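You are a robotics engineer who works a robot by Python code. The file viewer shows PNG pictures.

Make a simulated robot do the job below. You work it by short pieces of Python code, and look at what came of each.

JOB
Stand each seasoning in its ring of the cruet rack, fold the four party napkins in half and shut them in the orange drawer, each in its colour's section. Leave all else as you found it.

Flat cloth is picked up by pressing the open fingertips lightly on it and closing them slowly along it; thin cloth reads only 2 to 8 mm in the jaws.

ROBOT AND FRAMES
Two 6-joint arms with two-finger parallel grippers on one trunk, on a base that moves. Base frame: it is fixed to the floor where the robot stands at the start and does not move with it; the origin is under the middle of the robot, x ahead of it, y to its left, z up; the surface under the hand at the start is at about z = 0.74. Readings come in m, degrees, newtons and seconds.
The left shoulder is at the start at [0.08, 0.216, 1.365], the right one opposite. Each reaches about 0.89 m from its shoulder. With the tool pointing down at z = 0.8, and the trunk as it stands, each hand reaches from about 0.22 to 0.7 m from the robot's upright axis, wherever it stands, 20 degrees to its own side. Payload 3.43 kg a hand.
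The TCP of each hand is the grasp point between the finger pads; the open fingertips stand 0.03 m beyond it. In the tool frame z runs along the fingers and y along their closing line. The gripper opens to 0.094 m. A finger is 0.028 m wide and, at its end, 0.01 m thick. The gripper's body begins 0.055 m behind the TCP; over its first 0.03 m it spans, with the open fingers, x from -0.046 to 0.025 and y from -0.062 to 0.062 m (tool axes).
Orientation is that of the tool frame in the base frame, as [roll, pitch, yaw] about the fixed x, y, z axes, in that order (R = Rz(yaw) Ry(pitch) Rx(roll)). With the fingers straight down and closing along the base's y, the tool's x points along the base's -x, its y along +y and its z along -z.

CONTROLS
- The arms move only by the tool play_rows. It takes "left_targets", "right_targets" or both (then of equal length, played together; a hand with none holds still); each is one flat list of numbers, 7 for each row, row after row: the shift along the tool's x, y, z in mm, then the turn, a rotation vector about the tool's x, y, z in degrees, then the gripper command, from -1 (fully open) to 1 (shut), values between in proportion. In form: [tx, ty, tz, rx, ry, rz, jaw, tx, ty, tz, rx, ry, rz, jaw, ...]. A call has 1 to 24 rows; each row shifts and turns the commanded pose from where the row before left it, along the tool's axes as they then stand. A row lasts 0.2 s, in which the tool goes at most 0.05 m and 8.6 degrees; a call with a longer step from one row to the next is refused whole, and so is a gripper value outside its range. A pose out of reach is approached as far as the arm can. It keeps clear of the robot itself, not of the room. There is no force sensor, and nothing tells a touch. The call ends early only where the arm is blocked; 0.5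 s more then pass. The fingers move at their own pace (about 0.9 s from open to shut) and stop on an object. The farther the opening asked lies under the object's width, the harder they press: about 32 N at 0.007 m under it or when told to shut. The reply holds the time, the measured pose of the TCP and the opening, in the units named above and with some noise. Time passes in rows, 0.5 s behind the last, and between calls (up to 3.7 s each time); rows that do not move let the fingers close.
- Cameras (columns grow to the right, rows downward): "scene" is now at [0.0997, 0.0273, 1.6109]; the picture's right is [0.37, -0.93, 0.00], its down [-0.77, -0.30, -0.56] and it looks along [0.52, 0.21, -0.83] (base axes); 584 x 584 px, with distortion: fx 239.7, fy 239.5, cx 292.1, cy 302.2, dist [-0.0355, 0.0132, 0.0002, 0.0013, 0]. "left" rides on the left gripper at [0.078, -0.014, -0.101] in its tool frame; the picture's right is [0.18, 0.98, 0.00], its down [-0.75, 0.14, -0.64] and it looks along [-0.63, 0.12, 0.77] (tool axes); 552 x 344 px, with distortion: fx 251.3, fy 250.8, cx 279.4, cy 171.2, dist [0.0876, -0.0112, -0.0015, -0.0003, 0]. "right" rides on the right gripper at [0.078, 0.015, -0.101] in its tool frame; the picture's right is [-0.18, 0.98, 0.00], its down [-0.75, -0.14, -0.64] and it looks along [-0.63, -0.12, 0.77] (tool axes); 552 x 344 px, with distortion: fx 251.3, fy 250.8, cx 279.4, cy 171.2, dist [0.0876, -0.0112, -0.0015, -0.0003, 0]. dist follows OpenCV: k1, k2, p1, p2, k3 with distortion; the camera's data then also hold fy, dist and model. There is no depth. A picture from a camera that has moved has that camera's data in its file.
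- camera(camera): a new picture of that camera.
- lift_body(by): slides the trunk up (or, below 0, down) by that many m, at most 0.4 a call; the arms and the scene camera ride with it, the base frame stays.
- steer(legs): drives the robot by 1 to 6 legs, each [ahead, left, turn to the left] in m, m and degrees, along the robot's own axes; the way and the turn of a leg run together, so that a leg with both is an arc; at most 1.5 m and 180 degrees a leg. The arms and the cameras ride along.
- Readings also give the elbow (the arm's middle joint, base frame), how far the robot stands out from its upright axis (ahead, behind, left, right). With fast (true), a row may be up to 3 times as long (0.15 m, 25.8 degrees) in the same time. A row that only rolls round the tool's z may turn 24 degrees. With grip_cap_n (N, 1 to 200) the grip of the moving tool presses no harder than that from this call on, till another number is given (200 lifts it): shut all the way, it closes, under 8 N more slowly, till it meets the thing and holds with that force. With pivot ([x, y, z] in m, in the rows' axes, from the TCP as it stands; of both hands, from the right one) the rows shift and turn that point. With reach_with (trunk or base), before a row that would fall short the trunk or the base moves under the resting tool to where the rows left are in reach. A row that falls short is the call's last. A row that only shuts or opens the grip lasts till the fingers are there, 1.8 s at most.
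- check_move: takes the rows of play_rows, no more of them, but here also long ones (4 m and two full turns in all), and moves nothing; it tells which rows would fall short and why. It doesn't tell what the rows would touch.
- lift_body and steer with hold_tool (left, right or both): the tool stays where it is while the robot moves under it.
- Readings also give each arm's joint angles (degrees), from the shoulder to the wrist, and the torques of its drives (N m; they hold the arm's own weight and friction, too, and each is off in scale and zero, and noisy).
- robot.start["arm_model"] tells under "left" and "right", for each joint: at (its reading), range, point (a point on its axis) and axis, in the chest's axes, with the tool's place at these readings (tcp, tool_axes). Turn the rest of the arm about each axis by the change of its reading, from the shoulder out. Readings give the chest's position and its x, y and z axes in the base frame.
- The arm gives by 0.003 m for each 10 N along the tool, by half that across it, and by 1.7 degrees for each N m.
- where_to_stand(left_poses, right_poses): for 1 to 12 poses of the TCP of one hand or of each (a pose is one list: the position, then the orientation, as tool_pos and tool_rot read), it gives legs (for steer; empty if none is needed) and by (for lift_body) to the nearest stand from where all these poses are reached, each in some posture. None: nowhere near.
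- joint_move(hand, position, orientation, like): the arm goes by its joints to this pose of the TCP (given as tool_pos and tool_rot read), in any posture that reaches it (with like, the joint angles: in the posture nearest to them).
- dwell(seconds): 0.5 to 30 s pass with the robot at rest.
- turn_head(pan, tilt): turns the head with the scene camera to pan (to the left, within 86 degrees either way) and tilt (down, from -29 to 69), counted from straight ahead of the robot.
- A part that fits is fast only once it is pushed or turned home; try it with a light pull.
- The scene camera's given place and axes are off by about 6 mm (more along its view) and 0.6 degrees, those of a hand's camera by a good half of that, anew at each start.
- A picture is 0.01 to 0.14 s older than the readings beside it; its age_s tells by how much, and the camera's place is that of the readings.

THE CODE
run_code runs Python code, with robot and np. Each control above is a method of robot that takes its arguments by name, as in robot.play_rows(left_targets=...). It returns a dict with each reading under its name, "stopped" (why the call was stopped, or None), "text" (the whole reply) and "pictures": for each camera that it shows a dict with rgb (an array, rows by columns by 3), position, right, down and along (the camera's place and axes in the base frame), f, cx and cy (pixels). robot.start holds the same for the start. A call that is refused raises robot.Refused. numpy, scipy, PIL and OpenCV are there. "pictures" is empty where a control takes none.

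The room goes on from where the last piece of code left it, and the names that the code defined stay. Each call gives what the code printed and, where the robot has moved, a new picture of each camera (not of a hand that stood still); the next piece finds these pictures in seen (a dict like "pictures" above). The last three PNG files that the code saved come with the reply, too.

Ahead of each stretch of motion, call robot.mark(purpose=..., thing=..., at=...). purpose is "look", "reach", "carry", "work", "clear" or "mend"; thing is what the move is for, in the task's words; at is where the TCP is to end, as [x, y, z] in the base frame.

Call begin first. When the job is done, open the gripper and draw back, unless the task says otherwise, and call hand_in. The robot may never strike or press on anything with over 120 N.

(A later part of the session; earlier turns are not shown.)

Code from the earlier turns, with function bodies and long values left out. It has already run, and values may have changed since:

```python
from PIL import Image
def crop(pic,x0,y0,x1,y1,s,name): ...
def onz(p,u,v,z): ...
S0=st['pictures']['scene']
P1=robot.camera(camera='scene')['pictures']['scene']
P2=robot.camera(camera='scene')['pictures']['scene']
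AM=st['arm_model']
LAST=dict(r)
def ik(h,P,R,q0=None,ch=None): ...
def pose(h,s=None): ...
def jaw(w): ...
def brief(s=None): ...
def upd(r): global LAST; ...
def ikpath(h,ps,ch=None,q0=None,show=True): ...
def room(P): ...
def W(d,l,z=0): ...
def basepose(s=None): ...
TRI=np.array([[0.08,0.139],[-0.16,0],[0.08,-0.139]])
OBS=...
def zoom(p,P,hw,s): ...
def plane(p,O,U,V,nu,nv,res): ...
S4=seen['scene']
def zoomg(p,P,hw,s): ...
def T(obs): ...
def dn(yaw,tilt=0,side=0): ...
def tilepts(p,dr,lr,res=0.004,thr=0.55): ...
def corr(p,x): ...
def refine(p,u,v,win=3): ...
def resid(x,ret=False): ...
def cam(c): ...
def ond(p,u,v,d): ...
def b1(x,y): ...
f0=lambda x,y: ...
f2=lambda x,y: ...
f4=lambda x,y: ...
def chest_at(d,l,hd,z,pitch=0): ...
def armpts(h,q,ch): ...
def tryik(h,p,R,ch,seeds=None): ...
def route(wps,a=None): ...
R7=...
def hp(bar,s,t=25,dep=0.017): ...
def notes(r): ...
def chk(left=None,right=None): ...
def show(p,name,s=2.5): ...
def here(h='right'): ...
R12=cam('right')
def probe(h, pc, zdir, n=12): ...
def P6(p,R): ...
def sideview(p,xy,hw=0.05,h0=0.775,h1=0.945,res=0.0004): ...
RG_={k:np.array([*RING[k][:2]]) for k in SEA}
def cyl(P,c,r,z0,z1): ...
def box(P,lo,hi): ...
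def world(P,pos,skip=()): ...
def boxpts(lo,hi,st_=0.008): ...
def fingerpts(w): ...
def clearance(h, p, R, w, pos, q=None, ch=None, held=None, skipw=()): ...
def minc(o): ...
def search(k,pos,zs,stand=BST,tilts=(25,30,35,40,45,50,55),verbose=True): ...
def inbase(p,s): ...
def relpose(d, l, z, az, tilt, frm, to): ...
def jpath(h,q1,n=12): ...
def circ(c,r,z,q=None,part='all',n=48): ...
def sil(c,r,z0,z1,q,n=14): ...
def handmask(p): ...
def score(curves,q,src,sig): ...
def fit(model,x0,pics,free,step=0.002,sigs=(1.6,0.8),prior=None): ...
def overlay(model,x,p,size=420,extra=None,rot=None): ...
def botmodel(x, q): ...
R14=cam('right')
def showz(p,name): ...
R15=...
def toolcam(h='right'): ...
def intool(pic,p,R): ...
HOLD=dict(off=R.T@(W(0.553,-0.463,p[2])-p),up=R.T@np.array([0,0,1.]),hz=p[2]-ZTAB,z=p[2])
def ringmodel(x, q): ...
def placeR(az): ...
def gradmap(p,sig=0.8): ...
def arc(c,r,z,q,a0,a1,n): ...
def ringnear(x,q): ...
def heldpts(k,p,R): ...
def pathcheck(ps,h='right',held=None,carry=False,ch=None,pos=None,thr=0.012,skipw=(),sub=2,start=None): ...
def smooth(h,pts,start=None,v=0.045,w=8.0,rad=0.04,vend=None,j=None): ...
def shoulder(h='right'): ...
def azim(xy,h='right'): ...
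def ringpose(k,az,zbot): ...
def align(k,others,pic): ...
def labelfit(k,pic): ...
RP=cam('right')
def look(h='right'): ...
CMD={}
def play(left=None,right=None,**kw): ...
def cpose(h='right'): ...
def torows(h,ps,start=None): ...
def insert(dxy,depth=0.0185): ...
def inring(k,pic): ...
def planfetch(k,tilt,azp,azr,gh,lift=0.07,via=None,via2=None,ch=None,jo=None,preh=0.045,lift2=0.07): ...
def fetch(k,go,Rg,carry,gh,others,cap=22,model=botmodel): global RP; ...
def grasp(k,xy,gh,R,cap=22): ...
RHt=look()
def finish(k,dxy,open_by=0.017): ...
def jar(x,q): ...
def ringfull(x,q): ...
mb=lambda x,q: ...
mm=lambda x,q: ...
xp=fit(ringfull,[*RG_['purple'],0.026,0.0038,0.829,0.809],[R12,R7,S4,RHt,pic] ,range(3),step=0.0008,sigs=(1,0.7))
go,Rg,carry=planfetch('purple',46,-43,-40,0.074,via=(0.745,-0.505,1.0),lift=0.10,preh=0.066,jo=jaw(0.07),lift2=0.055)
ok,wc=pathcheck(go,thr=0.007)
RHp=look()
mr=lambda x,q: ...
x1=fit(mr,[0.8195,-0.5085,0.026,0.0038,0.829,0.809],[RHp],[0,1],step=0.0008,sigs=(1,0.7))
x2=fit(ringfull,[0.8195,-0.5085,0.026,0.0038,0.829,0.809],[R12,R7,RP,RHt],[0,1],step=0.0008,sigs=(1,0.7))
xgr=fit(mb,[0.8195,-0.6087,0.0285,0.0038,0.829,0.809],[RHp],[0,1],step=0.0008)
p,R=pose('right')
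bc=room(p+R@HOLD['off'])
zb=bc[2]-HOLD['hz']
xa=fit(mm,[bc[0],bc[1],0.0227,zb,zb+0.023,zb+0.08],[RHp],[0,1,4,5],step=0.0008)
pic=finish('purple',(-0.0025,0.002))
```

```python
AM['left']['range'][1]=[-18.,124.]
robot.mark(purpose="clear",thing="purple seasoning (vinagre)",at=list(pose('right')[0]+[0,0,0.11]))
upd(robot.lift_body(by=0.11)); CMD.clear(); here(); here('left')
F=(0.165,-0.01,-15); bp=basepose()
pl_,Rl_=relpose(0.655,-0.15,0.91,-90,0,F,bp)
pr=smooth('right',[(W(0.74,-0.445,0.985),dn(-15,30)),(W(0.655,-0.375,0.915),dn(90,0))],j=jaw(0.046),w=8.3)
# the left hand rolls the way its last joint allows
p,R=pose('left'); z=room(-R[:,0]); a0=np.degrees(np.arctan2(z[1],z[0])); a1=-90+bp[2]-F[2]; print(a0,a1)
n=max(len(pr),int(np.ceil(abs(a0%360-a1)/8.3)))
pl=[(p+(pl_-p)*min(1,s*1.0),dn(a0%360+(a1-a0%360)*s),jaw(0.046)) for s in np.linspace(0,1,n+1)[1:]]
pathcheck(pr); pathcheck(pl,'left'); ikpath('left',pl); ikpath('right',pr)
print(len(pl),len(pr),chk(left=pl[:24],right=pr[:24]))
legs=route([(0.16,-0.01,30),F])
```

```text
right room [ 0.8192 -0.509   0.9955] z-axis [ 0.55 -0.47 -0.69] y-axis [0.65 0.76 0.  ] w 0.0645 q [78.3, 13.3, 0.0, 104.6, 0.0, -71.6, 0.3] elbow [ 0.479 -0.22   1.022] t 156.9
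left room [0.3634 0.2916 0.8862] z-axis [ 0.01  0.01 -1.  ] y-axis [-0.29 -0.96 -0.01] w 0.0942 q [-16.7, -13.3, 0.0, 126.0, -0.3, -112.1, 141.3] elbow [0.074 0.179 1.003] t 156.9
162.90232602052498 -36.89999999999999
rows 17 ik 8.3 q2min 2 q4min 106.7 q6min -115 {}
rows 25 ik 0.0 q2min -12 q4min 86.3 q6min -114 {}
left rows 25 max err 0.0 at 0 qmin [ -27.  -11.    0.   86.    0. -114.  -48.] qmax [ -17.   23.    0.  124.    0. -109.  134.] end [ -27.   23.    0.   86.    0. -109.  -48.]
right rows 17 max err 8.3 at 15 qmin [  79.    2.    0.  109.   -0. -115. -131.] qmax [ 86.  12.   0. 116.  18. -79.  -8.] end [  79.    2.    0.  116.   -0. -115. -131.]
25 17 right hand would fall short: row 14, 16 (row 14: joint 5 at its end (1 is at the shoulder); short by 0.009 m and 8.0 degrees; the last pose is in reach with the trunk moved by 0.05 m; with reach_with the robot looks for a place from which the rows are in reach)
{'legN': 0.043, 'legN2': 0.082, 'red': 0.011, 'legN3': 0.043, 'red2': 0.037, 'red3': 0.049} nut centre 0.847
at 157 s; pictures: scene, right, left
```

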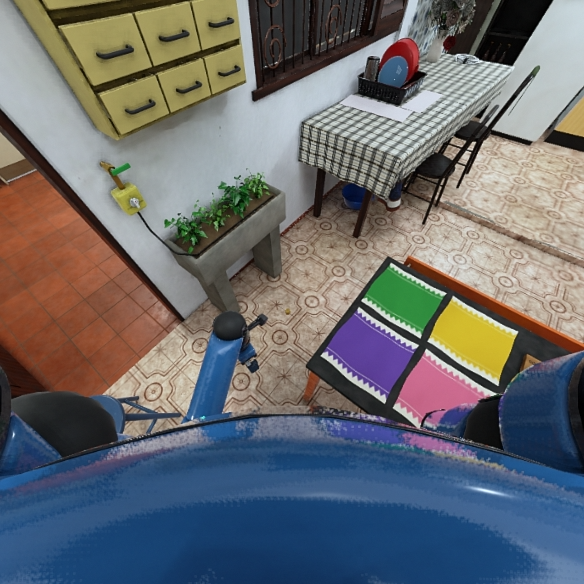

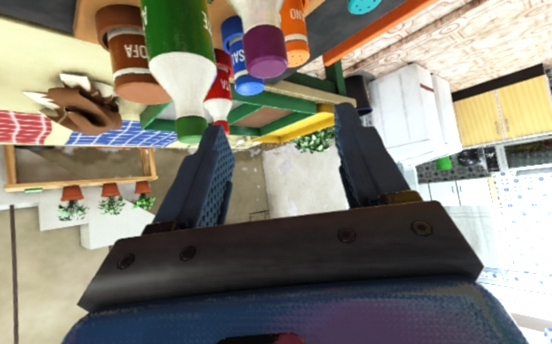

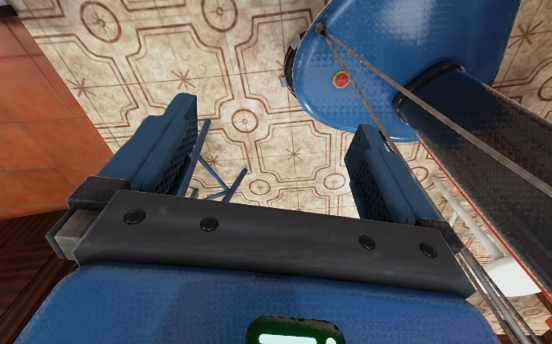

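```python
import inspect
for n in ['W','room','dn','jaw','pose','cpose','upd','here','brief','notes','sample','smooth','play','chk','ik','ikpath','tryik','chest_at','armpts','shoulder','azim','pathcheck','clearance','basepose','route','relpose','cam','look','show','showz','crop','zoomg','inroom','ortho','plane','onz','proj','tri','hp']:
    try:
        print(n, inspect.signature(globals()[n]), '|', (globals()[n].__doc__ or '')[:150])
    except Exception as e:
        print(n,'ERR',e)
brief()
import time
p=cam('scene'); show(p,'s.png')
```

```text
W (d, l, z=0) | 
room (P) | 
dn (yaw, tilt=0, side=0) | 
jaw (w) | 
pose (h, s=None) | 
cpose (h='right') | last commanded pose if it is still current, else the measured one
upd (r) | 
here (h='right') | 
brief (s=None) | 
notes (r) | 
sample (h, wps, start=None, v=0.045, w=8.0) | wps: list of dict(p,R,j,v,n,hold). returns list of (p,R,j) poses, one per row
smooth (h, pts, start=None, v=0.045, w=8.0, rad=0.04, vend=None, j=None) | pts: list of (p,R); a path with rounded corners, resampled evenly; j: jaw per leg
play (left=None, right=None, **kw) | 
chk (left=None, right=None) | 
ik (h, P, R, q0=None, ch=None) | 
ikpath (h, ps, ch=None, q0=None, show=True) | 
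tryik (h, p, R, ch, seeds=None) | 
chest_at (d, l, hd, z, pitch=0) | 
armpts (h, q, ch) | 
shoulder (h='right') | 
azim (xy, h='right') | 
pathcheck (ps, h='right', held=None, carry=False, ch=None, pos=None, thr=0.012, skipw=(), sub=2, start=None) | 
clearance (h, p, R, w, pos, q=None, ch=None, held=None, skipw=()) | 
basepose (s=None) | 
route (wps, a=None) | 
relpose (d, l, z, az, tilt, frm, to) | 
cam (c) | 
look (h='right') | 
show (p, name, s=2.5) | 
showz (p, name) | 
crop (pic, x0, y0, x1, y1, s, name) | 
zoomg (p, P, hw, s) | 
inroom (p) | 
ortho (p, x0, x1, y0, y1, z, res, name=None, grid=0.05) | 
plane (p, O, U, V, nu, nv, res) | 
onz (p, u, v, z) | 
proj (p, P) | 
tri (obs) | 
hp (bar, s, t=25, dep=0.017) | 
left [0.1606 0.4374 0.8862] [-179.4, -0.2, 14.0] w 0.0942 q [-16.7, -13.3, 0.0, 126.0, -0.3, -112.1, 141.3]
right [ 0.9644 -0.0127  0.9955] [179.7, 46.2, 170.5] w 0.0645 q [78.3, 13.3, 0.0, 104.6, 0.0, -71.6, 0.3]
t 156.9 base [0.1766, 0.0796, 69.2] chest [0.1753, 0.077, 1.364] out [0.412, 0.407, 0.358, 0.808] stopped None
at 157 s; pictures: s.png
```

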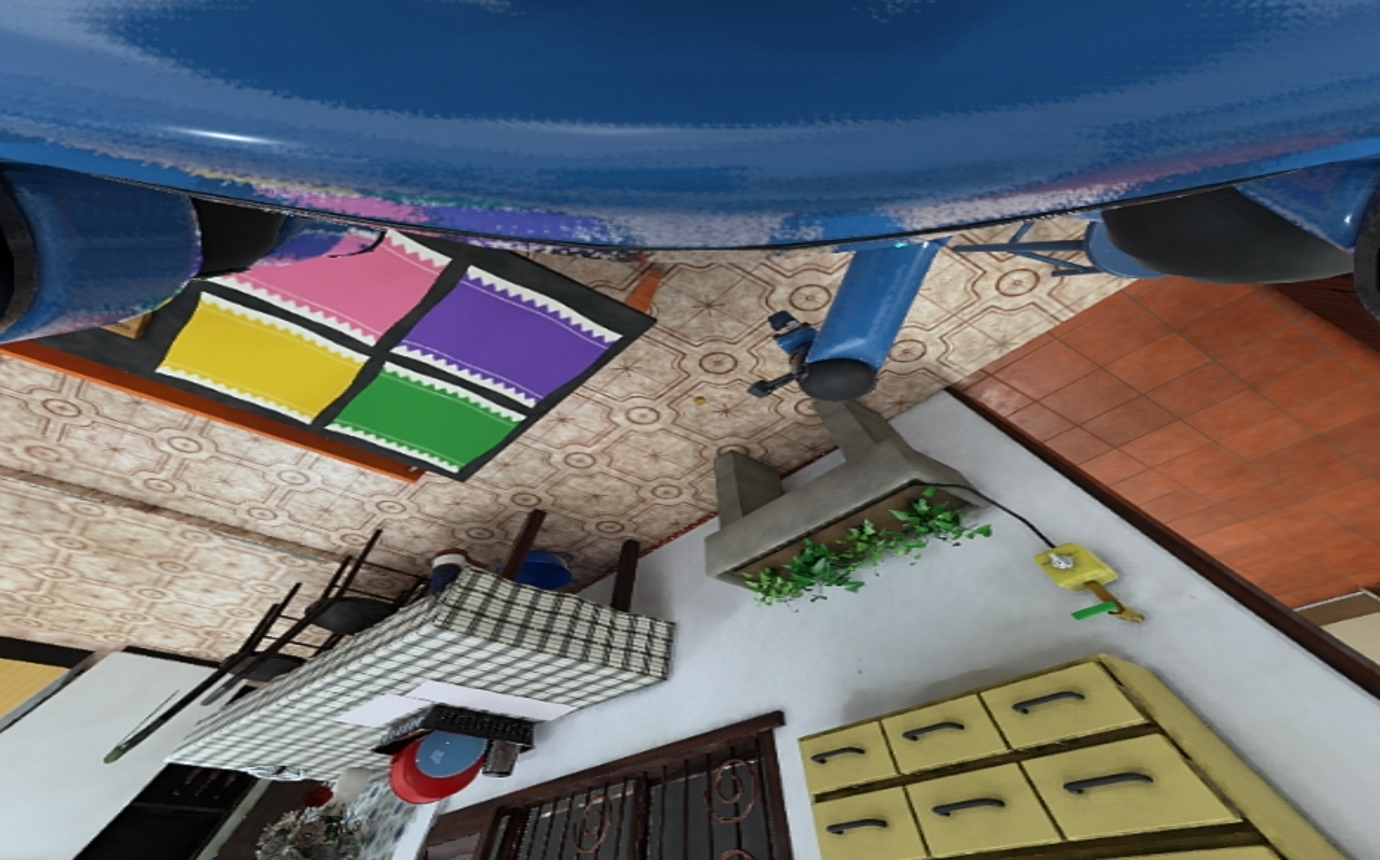

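```python
import os,glob
print(os.getcwd())
fs=sorted(glob.glob('*.png'),key=os.path.getmtime)
print([(f,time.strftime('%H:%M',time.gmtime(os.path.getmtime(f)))) for f in fs])
def ispic(v): return isinstance(v,dict) and 'rgb' in v
for k,v in list(globals().items()):
    if ispic(v) and v['rgb'].shape[0]==584:
        a=np.array(v['along']); print(k, np.round(room(v['position']),2), 'az',round(np.degrees(np.arctan2(a[1],a[0]))-31.1), 'tilt',round(np.degrees(np.arcsin(-a[2]))))
print(robot.start['text'][:3000])
```

```text
/workdir/runs/start0
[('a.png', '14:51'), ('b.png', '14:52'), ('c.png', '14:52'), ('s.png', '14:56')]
p [0.27 0.04 1.6 ] az 37 tilt 60
S0 [ 0.1  -0.03  1.6 ] az -10 tilt 56
P1 [0.09 0.05 1.63] az 48 tilt 35
P2 [-0.   -0.11  1.63] az -107 tilt 35
S1 [ 0.1  -0.02  1.74] az -7 tilt 55
S2 [0.19 0.25 1.74] az -1 tilt 60
S3 [0.65 0.48 1.73] az -1 tilt 61
S4 [0.66 0.45 1.73] az -1 tilt 61
S6 [0.66 0.43 1.73] az 24 tilt 61
t: 0.0
left_tool_pos: [0.4707, 0.3079, 0.9103]
left_tool_rot: [180.0, 0.0, -179.9]
left_gripper_width: 0.0942
left_joint angles: [13.3, 9.6, 0.0, 105.3, 0.0, -115.0, -13.3]
left_joint torques: [-0.12, 12.41, -0.29, 6.49, 0.06, 0.0, -0.05]
left_elbow: [0.1767, 0.2382, 1.0143]
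right_tool_pos: [0.3836, -0.0745, 0.8775]
right_tool_rot: [180.0, 0.0, 180.0]
right_gripper_width: 0.0942
right_joint angles: [-25.1, -1.9, 0.0, 113.4, 0.0, -111.4, 25.1]
right_joint torques: [-0.38, 8.62, -0.45, 6.08, 0.07, 0.07, 0.0]
right_elbow: [0.1018, -0.2051, 1.0049]
trunk travel left (down, up): [-0.697, 0.143]
robot x, y, heading: [-0.0016, -0.0012, -0.1]
stands out: [0.518, 0.332, 0.37, 0.309]
chest position: [0.0011, 0.0004, 1.3645]
chest axes: [[1.0, 0.0, -0.0002], [0.0, 1.0, 0.0], [0.0002, 0.0, 1.0]]
head pan, tilt: [21.5, 55.8]
at 157 s; pictures: none, as the robot has not moved
```

```python
from PIL import Image
def sv(p,name,s=2):
    Image.fromarray(p['rgb']).resize((p['rgb'].shape[1]*s,p['rgb'].shape[0]*s),Image.LANCZOS).save(name)
sv(S0,'a.png'); sv(P2,'b.png'); sv(P1,'c.png')
```

```text
at 157 s; pictures: a.png, b.png, c.png
```

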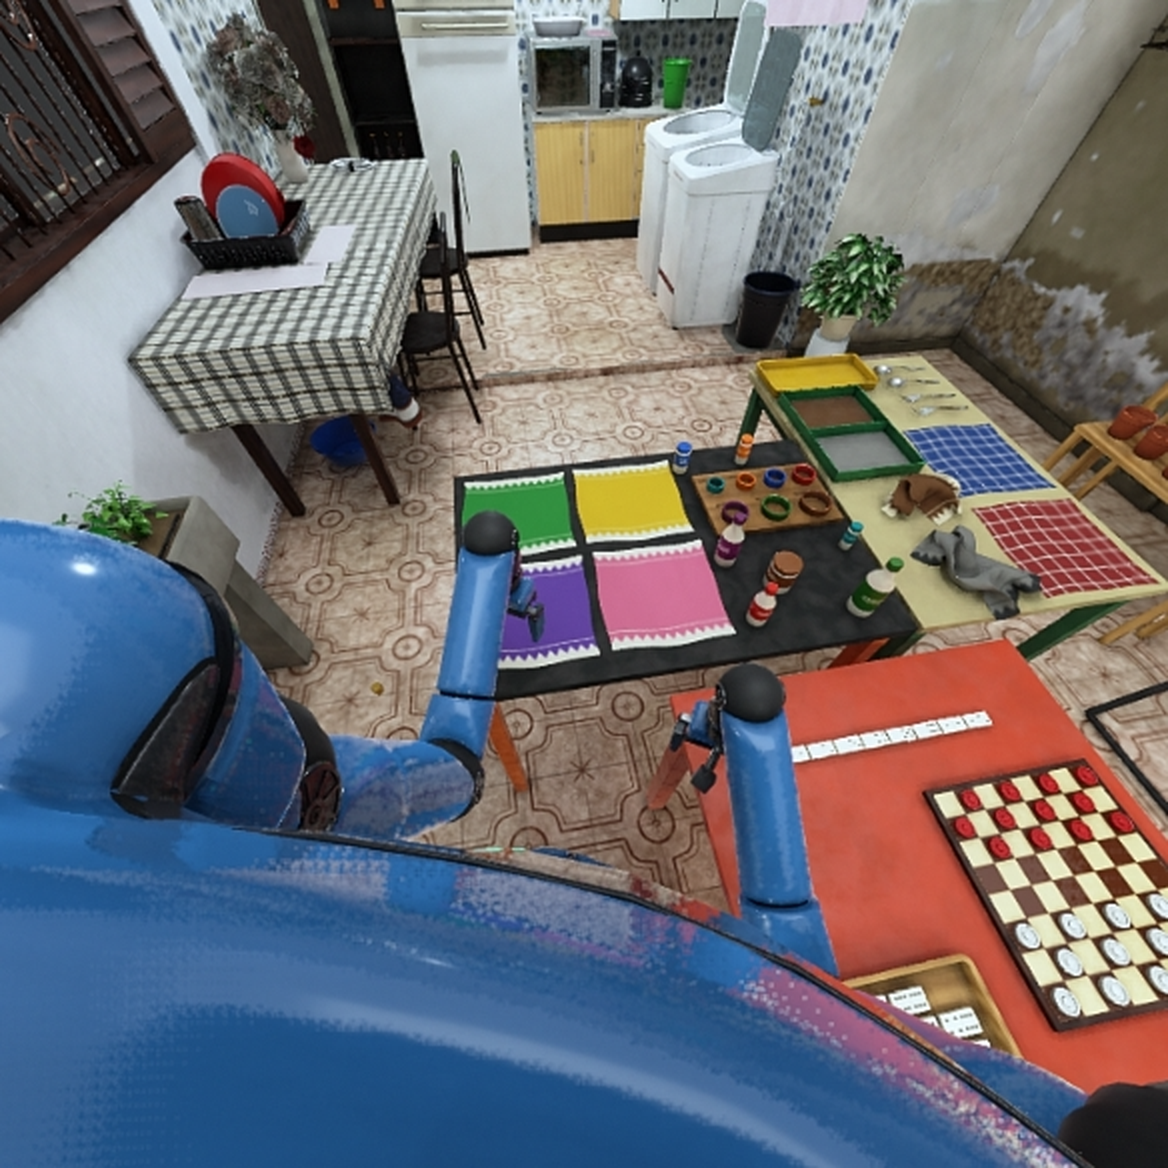

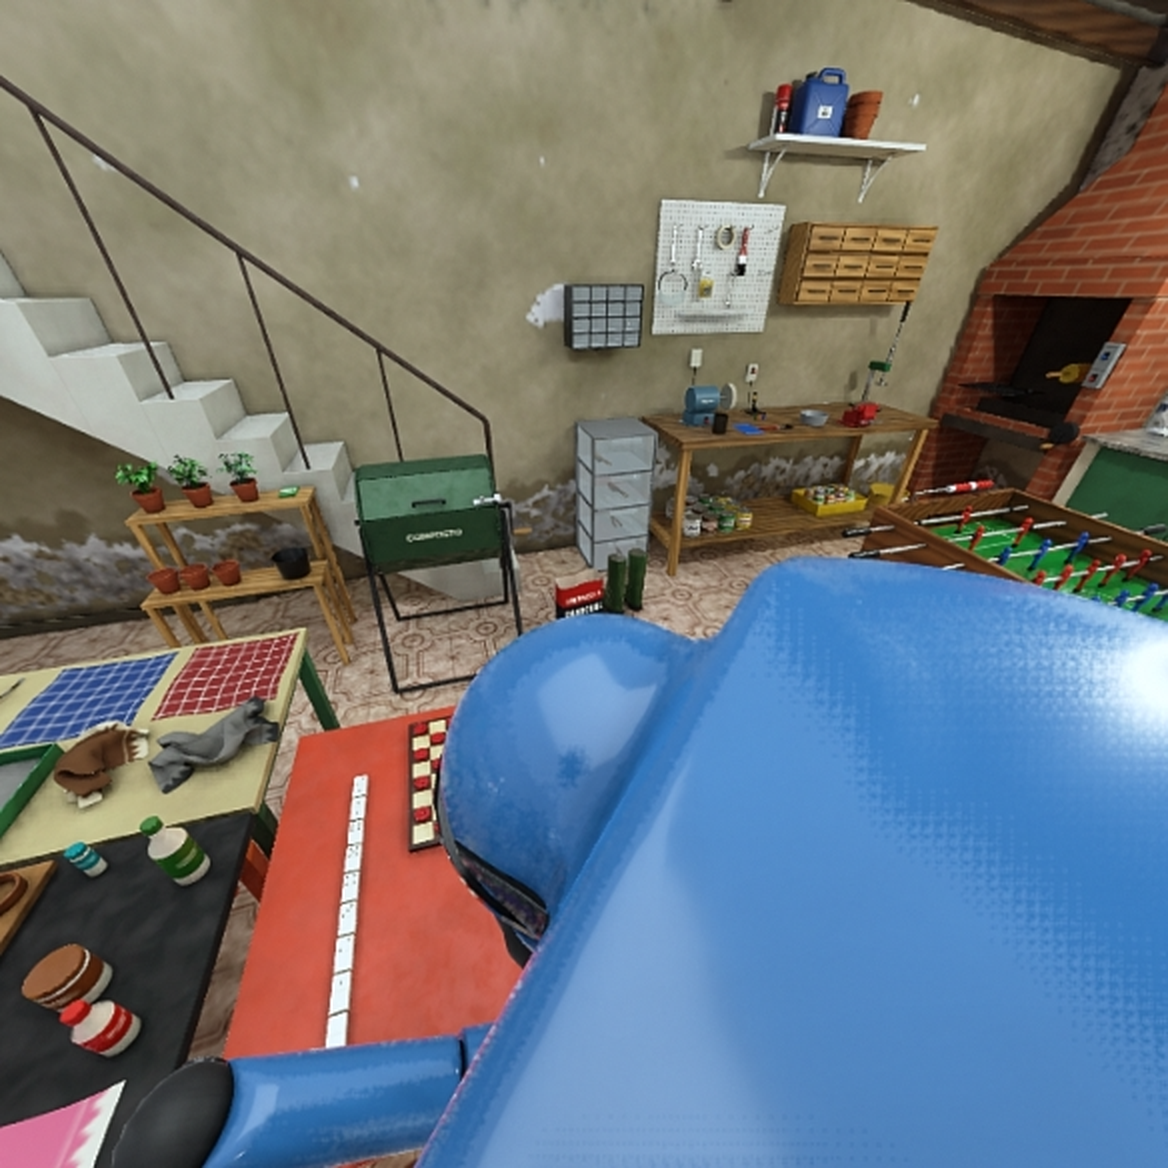

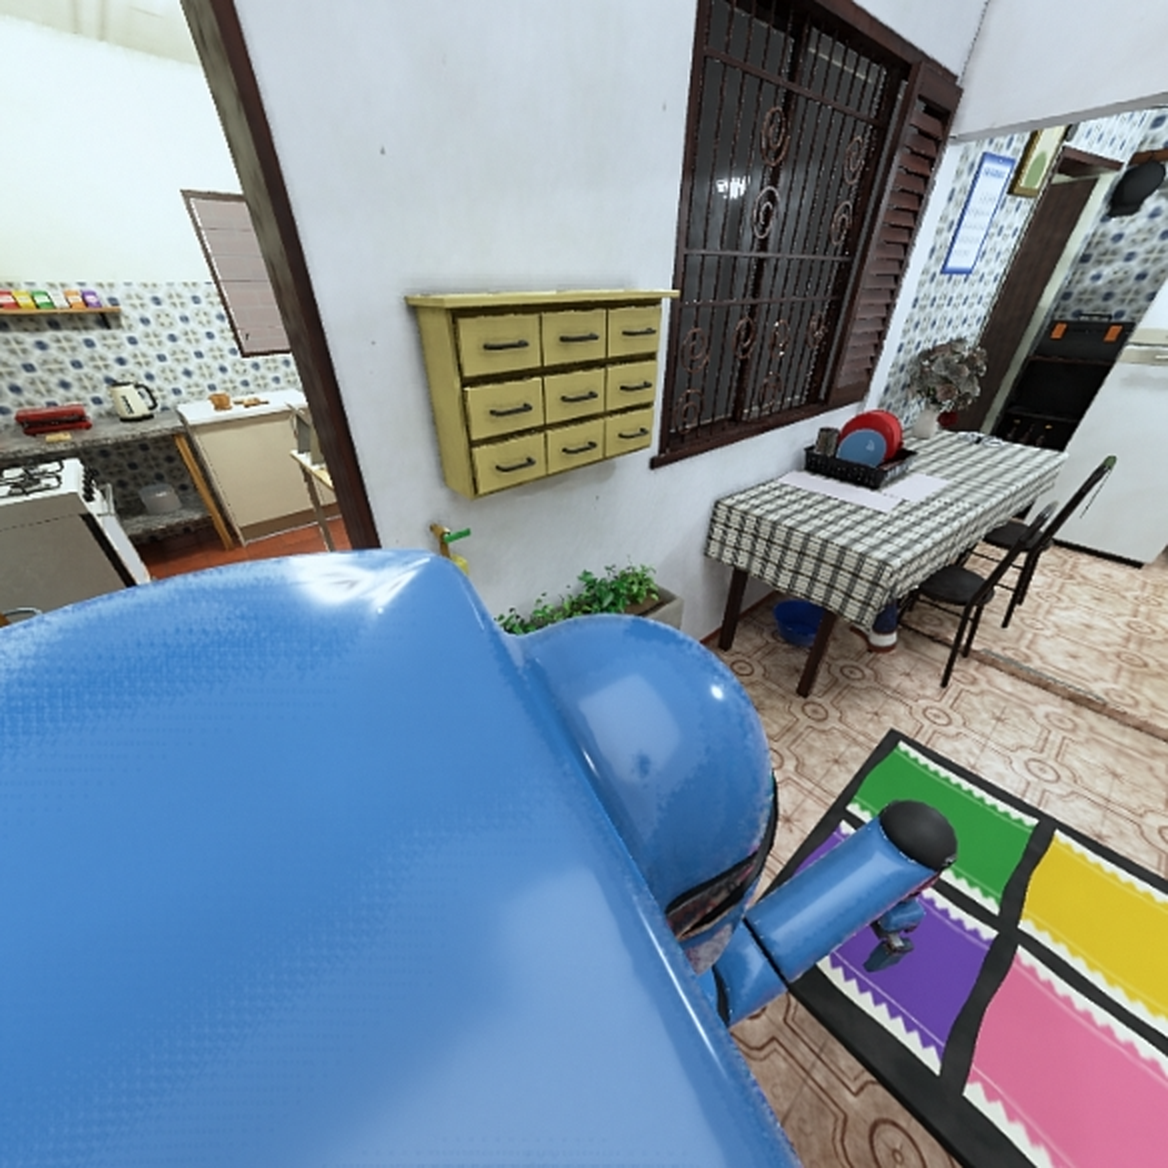

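```python
for nm,p,u,v,z in [('stand front leg foot',P2,347,661,0),('stand rear leg foot',P2,355,620,0),('compost foot',P2,395,690,0),('yellow corner NR',P2,306,630,0.78),('red corner',P2,299,737,0.74),('yellow corner FR',S0,920,356,0.78),('yellow corner FL',S0,752,364,0.78),('yellow NL',S0,920,630,0.78),('stand foot S0',S0,1103,638,0),('compost foot S0',S0,1090,712,0),('stand shelf corner L',P2,141,607,0.45),('stand shelf corner R',P2,325,586,0.45),('stand shelf corner S0',S0,1076,425,0.45),('stand shelf corner L',P2,141,607,0.40),('stand shelf corner S0',S0,1076,425,0.40)]:
    print(nm,np.round(room(onz(p,u/2,v/2,z)),3))
crop(P2,0,220,280,400,4,'a.png')
crop(S0,420,150,584,400,4,'b.png')
```

```text
stand front leg foot [ 0.646 -2.209  0.   ]
stand rear leg foot [ 0.639 -2.574  0.   ]
compost foot [ 0.402 -1.922  0.   ]
yellow corner NR [ 0.469 -1.385  0.78 ]
red corner [ 0.435 -1.001  0.74 ]
yellow corner FR [ 1.44 -1.4   0.78]
yellow corner FL [ 1.479 -0.824  0.78 ]
yellow NL [ 0.47  -0.791  0.78 ]
stand foot S0 [ 0.66  -2.214  0.   ]
compost foot S0 [ 0.4   -1.926  0.   ]
stand shelf corner L [ 1.388 -2.267  0.45 ]
stand shelf corner R [ 0.623 -2.215  0.45 ]
stand shelf corner S0 [ 1.393 -2.277  0.45 ]
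stand shelf corner L [ 1.447 -2.358  0.4  ]
stand shelf corner S0 [ 1.449 -2.374  0.4  ]
at 157 s; pictures: a.png, b.png
```

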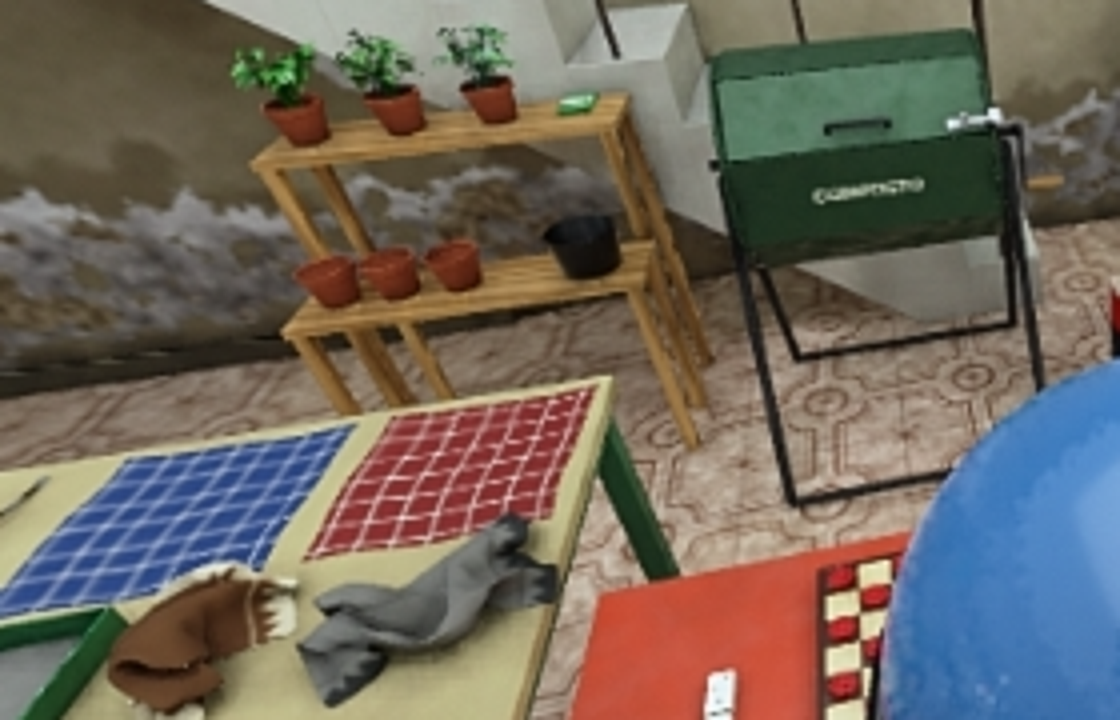

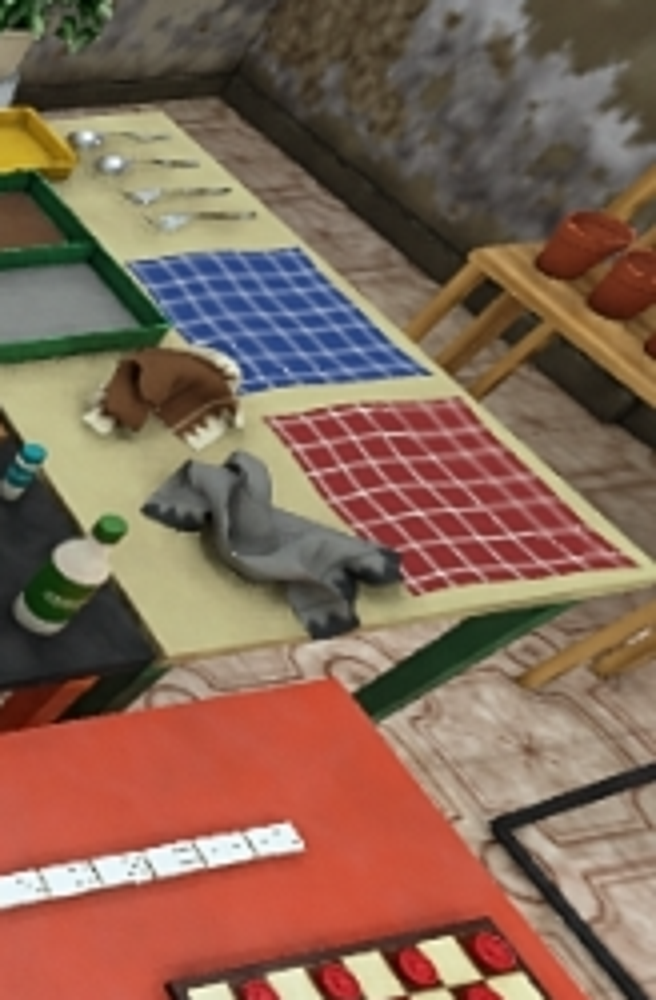

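```python
am=robot.start['arm_model']
for h in ['left','right']:
    js=am[h]['joints'] if 'joints' in am[h] else am[h]
    print(h,[j['range'] for j in js] if isinstance(js,list) else js)
ch=chest_at(0.15,0.0,-15,1.36)
print(type(ch), ch)
print(tryik('left',W(0.655,-0.2,0.82),dn(-90),ch))
print(ik('left',W(0.655,-0.2,0.82),dn(-90),None,ch))
def rr_(R): 
    Rz=np.array([[np.cos(np.radians(-31.1)),-np.sin(np.radians(-31.1)),0],[np.sin(np.radians(-31.1)),np.cos(np.radians(-31.1)),0],[0,0,1]])
    M=R.as_matrix() if hasattr(R,'as_matrix') else R
    return np.round(Rz@M,2)
print(type(dn(0)))
print(rr_(dn(-90,20,0)));print(rr_(dn(-90,0,20)));print(rr_(dn(90,0,20)))
print(pose('left'))
print(basepose())
```

```text
left {'at': [13.26, 9.65, 0.0, 105.31, 0.0, -114.97, -13.26], 'range': [[-107.0, 107.0], [-18.0, 124.0], [0.0, 0.0], [48.3, 147.0], [-164.0, 164.0], [-115.0, 115.0], [-172.0, 172.0]], 'point': [[0.0797, 0.2156, 0.1021], [0.0798, 0.2156, 0.0002], [0.0975, 0.2198, -0.107], [0.1745, 0.2379, -0.3509], [0.2793, 0.2626, -0.3415], [0.4699, 0.3075, -0.2503], [0.4699, 0.3075, -0.3203]], 'axis': [[-0.0002, 0.0, 1.0], [0.2294, -0.9733, 0.0], [0.0, 0.0, 0.0], [0.2294, -0.9733, 0.0], [-0.8823, -0.208, -0.4222], [0.2294, -0.9733, 0.0], [-0.0001, -0.0001, 1.0]], 'slides': [False, False, False, False, False, False, False], 'tcp': [0.4699, 0.3075, -0.4553], 'tool_axes': [[-1.0, 0.0, -0.0001], [0.0, 1.0, 0.0001], [0.0001, 0.0001, -1.0]]}
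right {'at': [-25.11, -1.91, 0.0, 113.36, 0.0, -111.45, 25.11], 'range': [[-107.0, 107.0], [-11.5, 124.0], [0.0, 0.0], [48.3, 147.0], [-164.0, 164.0], [-115.0, 115.0], [-172.0, 172.0]], 'point': [[0.0797, -0.2157, 0.1021], [0.0798, -0.2157, 0.0002], [0.0765, -0.2172, -0.1085], [0.1024, -0.2051, -0.3633], [0.2003, -0.1592, -0.3605], [0.3823, -0.074, -0.2815], [0.3823, -0.074, -0.3515]], 'axis': [[0.0002, 0.0, -1.0], [0.4243, -0.9055, 0.0], [0.0, 0.0, 0.0], [0.4243, -0.9055, 0.0], [0.8428, 0.3949, 0.3658], [0.4243, -0.9055, 0.0001], [0.0002, 0.0, -1.0]], 'slides': [False, False, False, False, False, False, False], 'tcp': [0.3823, -0.074, -0.4865], 'tool_axes': [[-1.0, 0.0001, -0.0002], [0.0001, 1.0, 0.0], [0.0002, 0.0, -1.0]]}
<class 'tuple'> (array([0.12844006, 0.07748   , 1.36      ]), array([[ 0.96077915, -0.27731465,  0.        ],
       [ 0.27731465,  0.96077915,  0.        ],
       [ 0.        ,  0.        ,  1.        ]]))
(array([ 1.19219316e+01,  4.11980825e+00,  0.00000000e+00,  9.67413707e+01,
        4.60626273e-03, -1.00878129e+02, -8.69210623e+01]), np.float64(3.4853219289571725e-12))
(array([-37.19911086,  31.08518042,   0.        ,  56.12882485,
       164.        ,  87.23275568, 142.97185177]), np.float64(47.962786161997094))
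<class 'numpy.ndarray'>
[[ 0.    1.   -0.  ]
 [ 0.94 -0.   -0.34]
 [-0.34  0.   -0.94]]
[[ 0.    0.94  0.34]
 [ 1.   -0.   -0.  ]
 [ 0.    0.34 -0.94]]
[[-0.   -0.94 -0.34]
 [-1.    0.   -0.  ]
 [ 0.    0.34 -0.94]]
(array([0.1606, 0.4374, 0.8862]), array([[ 9.70289815e-01,  2.41944098e-01,  8.53424577e-04],
       [ 2.41920422e-01, -9.70233681e-01,  1.10051461e-02],
       [ 3.49065142e-03, -1.04717203e-02, -9.99939077e-01]]))
[ 1.923e-01 -2.310e-02  3.810e+01]
at 157 s; pictures: none, as the robot has not moved
```

```python
def RL(fw=0,inw=0): return dn(-90,inw,fw)
def RR(fw=0,inw=0): return dn(90,inw,-fw)
def ok(h,d,l,z,R,ch):
    q,e=tryik(h,W(d,l,z),R,ch)
    return (e<1e-3),q,e
keys={'pink':[(0.655,0.82,0),(0.675,0.94,15),(0.51,0.835,10)],
      'purple':[(0.653,0.82,0),(0.675,0.94,15),(0.51,0.835,10)],
      'yellow':[(0.765,0.82,0),(0.83,0.94,25),(0.67,0.835,20)],
      'green':[(0.765,0.82,0),(0.83,0.94,25),(0.67,0.835,20)]}
LL={'pink':(-0.2,-0.38),'yellow':(-0.2,-0.38),'purple':(0.077,-0.105),'green':(0.071,-0.105)}
for hd in [-5,-12,-20]:
  for zs in [1.24,1.30,1.36]:
    ch=chest_at(0.15,0.0,hd,zs); out=[]
    for n,ks in keys.items():
        s=n[:2]+':'
        for (d,z,fw) in ks:
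            a,qa,ea=ok('left',d,LL[n][0],z,RL(fw,10 if n in('pink','yellow') else 0),ch)
            b,qb,eb=ok('right',d,LL[n][1],z,RR(fw,0),ch)
            s+=('L' if a else '-')+('R' if b else '-')+' '
        out.append(s)
    print(hd,zs,*out)
```

```text
-5 1.24 pi:-R -R LR  pu:-- -R -R  ye:L- L- LR  gr:-- L- LR 
-5 1.3 pi:L- -R LR  pu:L- -R -R  ye:L- L- LR  gr:L- L- LR 
-5 1.36 pi:L- LR LR  pu:L- LR -R  ye:L- L- LR  gr:L- L- L- 
-12 1.24 pi:-- -R LR  pu:-- -R -R  ye:L- L- LR  gr:-- -- LR 
-12 1.3 pi:L- -R LR  pu:L- -R -R  ye:L- L- LR  gr:L- L- L- 
-12 1.36 pi:L- LR -R  pu:L- L- -R  ye:L- L- L-  gr:L- L- L- 
-20 1.24 pi:-- -R LR  pu:-- -- -R  ye:-- L- LR  gr:-- -- L- 
-20 1.3 pi:L- -R -R  pu:L- -- -R  ye:L- L- L-  gr:L- L- L- 
-20 1.36 pi:L- L- -R  pu:L- L- -R  ye:L- L- L-  gr:L- L- L-
at 157 s; pictures: none, as the robot has not moved
```

```python
from scipy.spatial.transform import Rotation as Rot
AM={}
for h in ['left','right']:
    a=am[h]; P=np.array(a['point']); at=np.array(a['at'])
    S=P[1]; E=P[3]; Wr=P[5]
    L1=np.linalg.norm(E-S); L2=np.linalg.norm(Wr-E); L3=np.linalg.norm(np.array(a['tcp'])-Wr)
    az=np.degrees(np.arctan2((Wr-S)[1],(Wr-S)[0])); u=np.array([np.cos(np.radians(az)),np.sin(np.radians(az)),0])
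    a1=np.degrees(np.arctan2((E-S)@u,-(E-S)[2])); a2=np.degrees(np.arctan2((Wr-E)@u,-(Wr-E)[2]))
    fa=-np.array(a['axis'][4]) if h=='left' else np.array(a['axis'][4])
    af=np.degrees(np.arctan2(fa@u,-fa[2]))
    AM[h]=dict(S=S,L1=L1,L2=L2,L3=L3,o1=a1-at[1],o2=a2-at[1]-at[3],of=af-at[1]-at[3],rng=np.array(a['range']),sg=1 if h=='left' else -1)
    print(h,round(L1,4),round(L2,4),round(L3,4),az,at[0],a1-at[1],a2-at[1]-at[3],af-at[1]-at[3])
def aik(h,P,R,ch,q7ref=0):
    """closed form; returns q, margins dict (negative = violated)"""
    m=AM[h]; c,C=ch; p=C.T@(np.asarray(P)-c); Rc=C.T@R
    w=p-Rc[:,2]*m['L3']-m['S']; az=np.arctan2(w[1],w[0]); r=np.hypot(w[0],w[1]); D=np.hypot(r,w[2])
    L1,L2=m['L1'],m['L2']; cb=np.clip((D*D-L1*L1-L2*L2)/(2*L1*L2),-1,1); b=np.arccos(cb)
    a1=np.arctan2(r,-w[2])-np.arctan2(L2*np.sin(b),L1+L2*np.cos(b))
    q2=np.degrees(a1)-m['o1']; q4=np.degrees(a1+b)-m['o2']-q2; af=np.radians(q2+q4+m['of'])
    u=np.array([np.cos(az),np.sin(az),0]); k=np.array([0,0,1.]); f=np.sin(af)*u-np.cos(af)*k
    n=np.cross(k,u); up=np.cross(f,n); z=Rc[:,2]
    q6=-np.degrees(np.arccos(np.clip(f@z,-1,1))); q5=np.degrees(np.arctan2(z@n,-(z@up)))
    ax=np.cross(f,z); ax/=np.linalg.norm(ax)+1e-12
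    q7=np.degrees(np.arctan2(np.cross(ax,Rc[:,1])@(-z),ax@Rc[:,1]))
    q=np.array([m['sg']*np.degrees(az),q2,0,q4,q5,q6,q7])
    g=m['rng']; mg=np.minimum(q-g[:,0],g[:,1]-q); mg[2]=99
    return q,mg
s=robot.start
chs=(np.array([0.0011,0.0004,1.3645]),np.eye(3))
for h in ['left','right']:
    R0=Rot.from_euler('xyz',s[h+'_tool_rot'],degrees=True).as_matrix()
    print(np.round(aik(h,s[h+'_tool_pos'],R0,chs)[0],1))
ch=chest_at(0.15,0,-12,1.36)
for h,P,R in [('left',W(0.655,-0.2,0.82),RL(10,10)),('right',W(0.655,-0.38,0.82),RR(0,0)),('right',W(0.655,-0.38,0.86),RR(20,0))]:
    print(h,np.round(aik(h,P,R,ch)[0],1),np.round(tryik(h,P,R,ch)[0],1),tryik(h,P,R,ch)[1])
```

```text
left 0.3643 0.3197 0.205 13.256073181713985 13.26 5.838109374182892 -6.620740879088743 0.01395962553462482
right 0.3644 0.3197 0.205 25.099789618056963 -25.11 5.838463371292141 -6.626226931312573 0.006064585349278673
[  13.3    9.7    0.   105.5    0.  -115.2  -13.2]
[ -24.9   -2.     0.   113.3    0.  -111.4  -24.9]
Traceback (most recent call last):
  File "code95", line 35, in <module>
    print(h,np.round(aik(h,P,R,ch)[0],1),np.round(tryik(h,P,R,ch)[0],1),tryik(h,P,R,ch)[1])
                                                  ~~~~~^^^^^^^^^^
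  File "code28", line 9, in tryik
    c,A=ch; pc=A.T@(W(*p)-c); s=np.array(AM[h]['point'][1]); az=np.degrees(np.arctan2(pc[1]-s[1],pc[0]-s[0])); q1=az if h=='left' else -az
                                         ~~~~~^^^^^^^^^
KeyError: 'point'
at 157 s; pictures: none, as the robot has not moved
```

```python
AG=AM; AM=robot.start['arm_model']
import types
def allnames(co):
    out=set(co.co_names)
    for c_ in co.co_consts:
        if isinstance(c_,types.CodeType): out|=allnames(c_)
    return out
used={}
for k_,v_ in list(globals().items()):
    if isinstance(v_,types.FunctionType) and v_.__code__.co_filename.startswith('code'):
        for n_ in allnames(v_.__code__):
            if n_ in globals() and not isinstance(globals()[n_],(types.FunctionType,types.ModuleType)): used.setdefault(n_,[]).append(k_)
for k_,v_ in used.items(): print(k_,type(globals()[k_]).__name__,v_[:8])
def aik(h,P,R,ch):
    m=AG[h]; c,C=ch; p=C.T@(np.asarray(P)-c); Rc=C.T@R
    w=p-Rc[:,2]*m['L3']-m['S']; az=np.arctan2(w[1],w[0]); r=np.hypot(w[0],w[1]); D=np.hypot(r,w[2])
    L1,L2=m['L1'],m['L2']; cb=np.clip((D*D-L1*L1-L2*L2)/(2*L1*L2),-1,1); b=np.arccos(cb)
    a1=np.arctan2(r,-w[2])-np.arctan2(L2*np.sin(b),L1+L2*np.cos(b))
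    q2=np.degrees(a1)-m['o1']; q4=np.degrees(a1+b)-m['o2']-q2; af=np.radians(q2+q4+m['of'])
    u=np.array([np.cos(az),np.sin(az),0]); k=np.array([0,0,1.]); f=np.sin(af)*u-np.cos(af)*k
    n=np.cross(k,u); up=np.cross(f,n); z=Rc[:,2]
    q6=-np.degrees(np.arccos(np.clip(f@z,-1,1))); q5=m['sg']*np.degrees(np.arctan2(z@n,-(z@up)))
    ax=np.cross(f,z); ax/=np.linalg.norm(ax)+1e-12
    q7=m['sg']*np.degrees(np.arctan2(np.cross(ax,Rc[:,1])@(-z),ax@Rc[:,1]))
    q=np.array([m['sg']*np.degrees(az),q2,0,q4,-q5,q6,q7])
    g=m['rng']; mg=np.minimum(q-g[:,0],g[:,1]-q); mg[2]=99
    return q,mg
ch=chest_at(0.15,0,-12,1.36)
for h,P,R in [('left',(0.655,-0.2,0.82),RL(10,10)),('right',(0.655,-0.38,0.82),RR(0,10)),('right',(0.655,-0.38,0.86),RR(20,20))]:
    print(h,np.round(aik(h,W(*P),R,ch)[0],1),np.round(tryik(h,P,R,ch)[0],1),tryik(h,P,R,ch)[1])
```

```text
TH float64 ['room', 'inroom', 'W', 'basepose', 'chest_at', 'clearance', 'heldpts']
Rot type ['fk', 'ik', 'pose', 'down', 'sample', 'corr', 'chest_at', 'P6']
AM dict ['fk', 'ik', 'tryik', 'search', 'shoulder', 'aik']
LAST dict ['chest', 'ik', 'pose', 'brief', 'upd', 'ikpath', 'play', 'basepose']
IDX list ['ik']
x ndarray ['ik', 'fit']
RD ndarray ['down']
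JAW dict ['sample', '_play', 'jpath', 'smooth', '_play2', 'planfetch']
CMD dict ['play', 'cpose']
CAL dict ['cam']
robot Robot ['cam', 'chk', '_play', '_play2', 'fetch', 'finish']
TRI ndarray ['clear']
OBS dict ['route']
THD float64 ['dn']
ci dict ['resid']
keys dict ['resid']
good dict ['resid']
PICS dict ['resid']
TP dict ['resid']
S0 dict ['f0']
u0 int64 ['f0']
v0 int64 ['f0']
S2 dict ['f2']
v2 int64 ['f2']
u2 int64 ['f2']
v4 int64 ['f4']
S4 dict ['f4']
u4 int64 ['f4']
A ndarray ['probe', 'jpath']
c ndarray ['probe', 'jpath']
SEA dict ['world', 'search', 'heldpts', 'pathcheck', 'align', 'labelfit', 'planfetch', 'fetch']
DR list ['world']
RG_ dict ['world', 'search', 'ringpose', 'align', 'labelfit', 'finish']
ZR float ['world', 'align', 'planfetch', 'carry']
ZB float ['world', 'search', 'align', 'labelfit', 'planfetch', 'finish']
ZTAB float ['world', 'search', 'grasp', 'insert', 'planfetch', 'fetch']
BODY ndarray ['clearance']
GH dict ['search']
L12 dict ['toolcam']
R16 dict ['toolcam']
HOLD dict ['placeR', 'heldpts', 'grasp', 'ringpose', 'align', 'insert', 'planfetch', 'carry']
POS dict ['pathcheck', 'grasp', 'planfetch', 'fetch', 'finish']
Slerp type ['smooth']
BX dict ['fetch']
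NAME dict ['fetch', 'finish']
RP dict ['fetch']
left [-33.9  23.8   0.   68.3  -0.1 -78.1 -44.9] [-33.9  23.8   0.   68.3  -0.1 -78.1 -44.9] 5.114558780284098e-11
right [   9.7   25.5    0.    66.3    9.3  -95.5 -111.1] [   9.7   25.5    0.    66.3    9.3  -95.5 -111.1] 1.7787821379647119e-13
right [  16.7   17.4    0.    82.1   27.   -91.7 -119.6] [  16.7   17.4    0.    82.1   27.   -91.7 -119.6] 5.217806986439289e-12
at 157 s; pictures: none, as the robot has not moved
```

```python
def mar(h,d,l,z,R,ch):
    q,mg=aik(h,W(d,l,z),R,ch); i=int(np.argmin(mg)); return mg[i],i+1
KP={'pink':[(0.655,0.82,0),(0.675,0.94,15),(0.51,0.835,0)],
      'purple':[(0.653,0.82,0),(0.675,0.94,15),(0.51,0.835,0)],
      'yellow':[(0.765,0.82,0),(0.83,0.94,25),(0.67,0.835,20)],
      'green':[(0.765,0.82,0),(0.83,0.94,25),(0.67,0.835,20)]}
for hd in [-5,-12,-20]:
  for zs in [1.24,1.30,1.36]:
    ch=chest_at(0.15,0.0,hd,zs); out=[]
    for n,ks in KP.items():
        s_=n[:2]+':'
        for (d,z,fw) in ks:
            a_,ia=mar('left',d,LL[n][0],z,RL(fw,10 if n in('pink','yellow') else 0),ch)
            b_,ib=mar('right',d,LL[n][1],z,RR(fw,0),ch)
            s_+=('L' if a_>0 else str(ia))+('R' if b_>0 else str(ib))+' '
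        out.append(s_)
    print(hd,zs,*out)
```

```text
-5 1.24 pi:L6 L6 L6  pu:66 66 66  ye:4R LR LR  gr:LR LR LR 
-5 1.3 pi:LR LR L6  pu:LR 6R 66  ye:4R LR LR  gr:LR LR LR 
-5 1.36 pi:LR LR LR  pu:LR LR LR  ye:44 4R LR  gr:L4 LR LR 
-12 1.24 pi:LR L6 L6  pu:6R 66 66  ye:LR LR LR  gr:LR LR LR 
-12 1.3 pi:LR LR LR  pu:LR 6R 66  ye:44 LR LR  gr:L4 LR LR 
-12 1.36 pi:LR LR LR  pu:LR LR LR  ye:44 LR LR  gr:L4 LR LR 
-20 1.24 pi:LR 66 L6  pu:6R 66 66  ye:L4 LR LR  gr:64 LR LR 
-20 1.3 pi:LR LR LR  pu:LR 6R LR  ye:L4 LR LR  gr:L4 LR LR 
-20 1.36 pi:LR LR LR  pu:LR LR 2R  ye:44 L4 LR  gr:L4 LR LR
at 157 s; pictures: none, as the robot has not moved
```

```python
print(OBS)
print(TRI)
legs=route([(0.158,-0.002,27),(0.150,0.0,-11)])
print(legs)
for hd,d,l in [(38,0.1925,-0.023),(27,0.158,-0.002),(10,0.154,0),(-11,0.15,0)]:
    ch=chest_at(d,l,hd,1.364); q,mg=aik('right',*pose('right'),ch); print(np.round(q),np.round(mg.min(),1))
```

```text
{'stool1': (-0.05, 0.63), 'stool2': (-0.33, 0.54), 'legN': (0.492, 0.122), 'legN2': (0.532, 0.122), 'legF': (1.03, 0.12), 'legF2': (1.07, 0.12), 'legF3': (1.08, 0.07), 'tub1': (0.61, 0.87), 'tub2': (0.71, 0.87), 'tub3': (1.1, 0.84), 'tub4': (1.2, 0.84), 'red': (0.37, -0.283), 'cheq': (1.82, 0.41), 'yg': (1.46, -0.78), 'chair': (2.2, 0.2), 'nut': (0.829, 0.512), 'legN3': (0.492, 0.082), 'red2': (0.41, -0.283), 'red3': (0.37, -0.33)}
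[[ 0.08   0.139]
 [-0.16   0.   ]
 [ 0.08  -0.139]]
{'legN': 0.065, 'legN2': 0.105, 'red': 0.022, 'legN3': 0.049, 'red2': 0.039, 'red3': 0.061} nut centre 0.847
[[-0.0175871763888347, 0.03629700930339963, -11.100000000000009], [-0.007785710879252024, 0.0031513617792612194, -38.0]]
[ 78.  13.   0. 105.   0. -72.   0.] 24.8
[ 61.  19.   0.  96.  -5. -69.   6.] 30.8
[ 36.  24.   0.  89. -11. -68.  14.] 35.2
[  9.  35.   0.  71. -16. -62.  23.] 23.0
at 157 s; pictures: none, as the robot has not moved
```

```python
robot.mark(purpose='reach',thing='pink napkin',at=W(0.655,-0.38,0.82).tolist())
r=robot.steer(legs=legs,hold_tool='right'); upd(r); CMD.clear(); notes(r); brief()
print(basepose()); print(room(pose('right')[0]),room(pose('left')[0]))
print(LAST.keys())
S7=cam('scene'); sv(S7,'a.png')
```

```text
left [0.3938 0.3194 0.8876] [-179.4, -0.4, -35.6] w 0.0942 q [-16.7, -13.2, 0.0, 126.1, -0.3, -112.3, 141.3]
right [ 0.9624 -0.021   0.9964] [179.9, 46.6, 170.2] w 0.0645 q [8.6, 34.3, 0.0, 71.4, -16.8, -62.1, 22.6]
t 164.7 base [0.127, 0.0735, 19.5] chest [0.1281, 0.0754, 1.3642] out [0.802, 0.38, 0.362, 0.423] stopped None
[ 1.467e-01 -2.700e-03 -1.160e+01]
[ 0.8132 -0.5151  0.9964] [0.5022 0.0701 0.8876]
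dict_keys(['stopped', 'text', 't', 'left_tool_pos', 'left_tool_rot', 'left_gripper_width', 'left_joint angles', 'left_joint torques', 'left_elbow', 'right_tool_pos', 'right_tool_rot', 'right_gripper_width', 'right_joint angles', 'right_joint torques', 'right_elbow', 'trunk travel left (down, up)', 'robot x, y, heading', 'stands out', 'chest position', 'chest axes', 'head pan, tilt', 'pictures'])
at 165 s; pictures: scene, right, left, a.png
```

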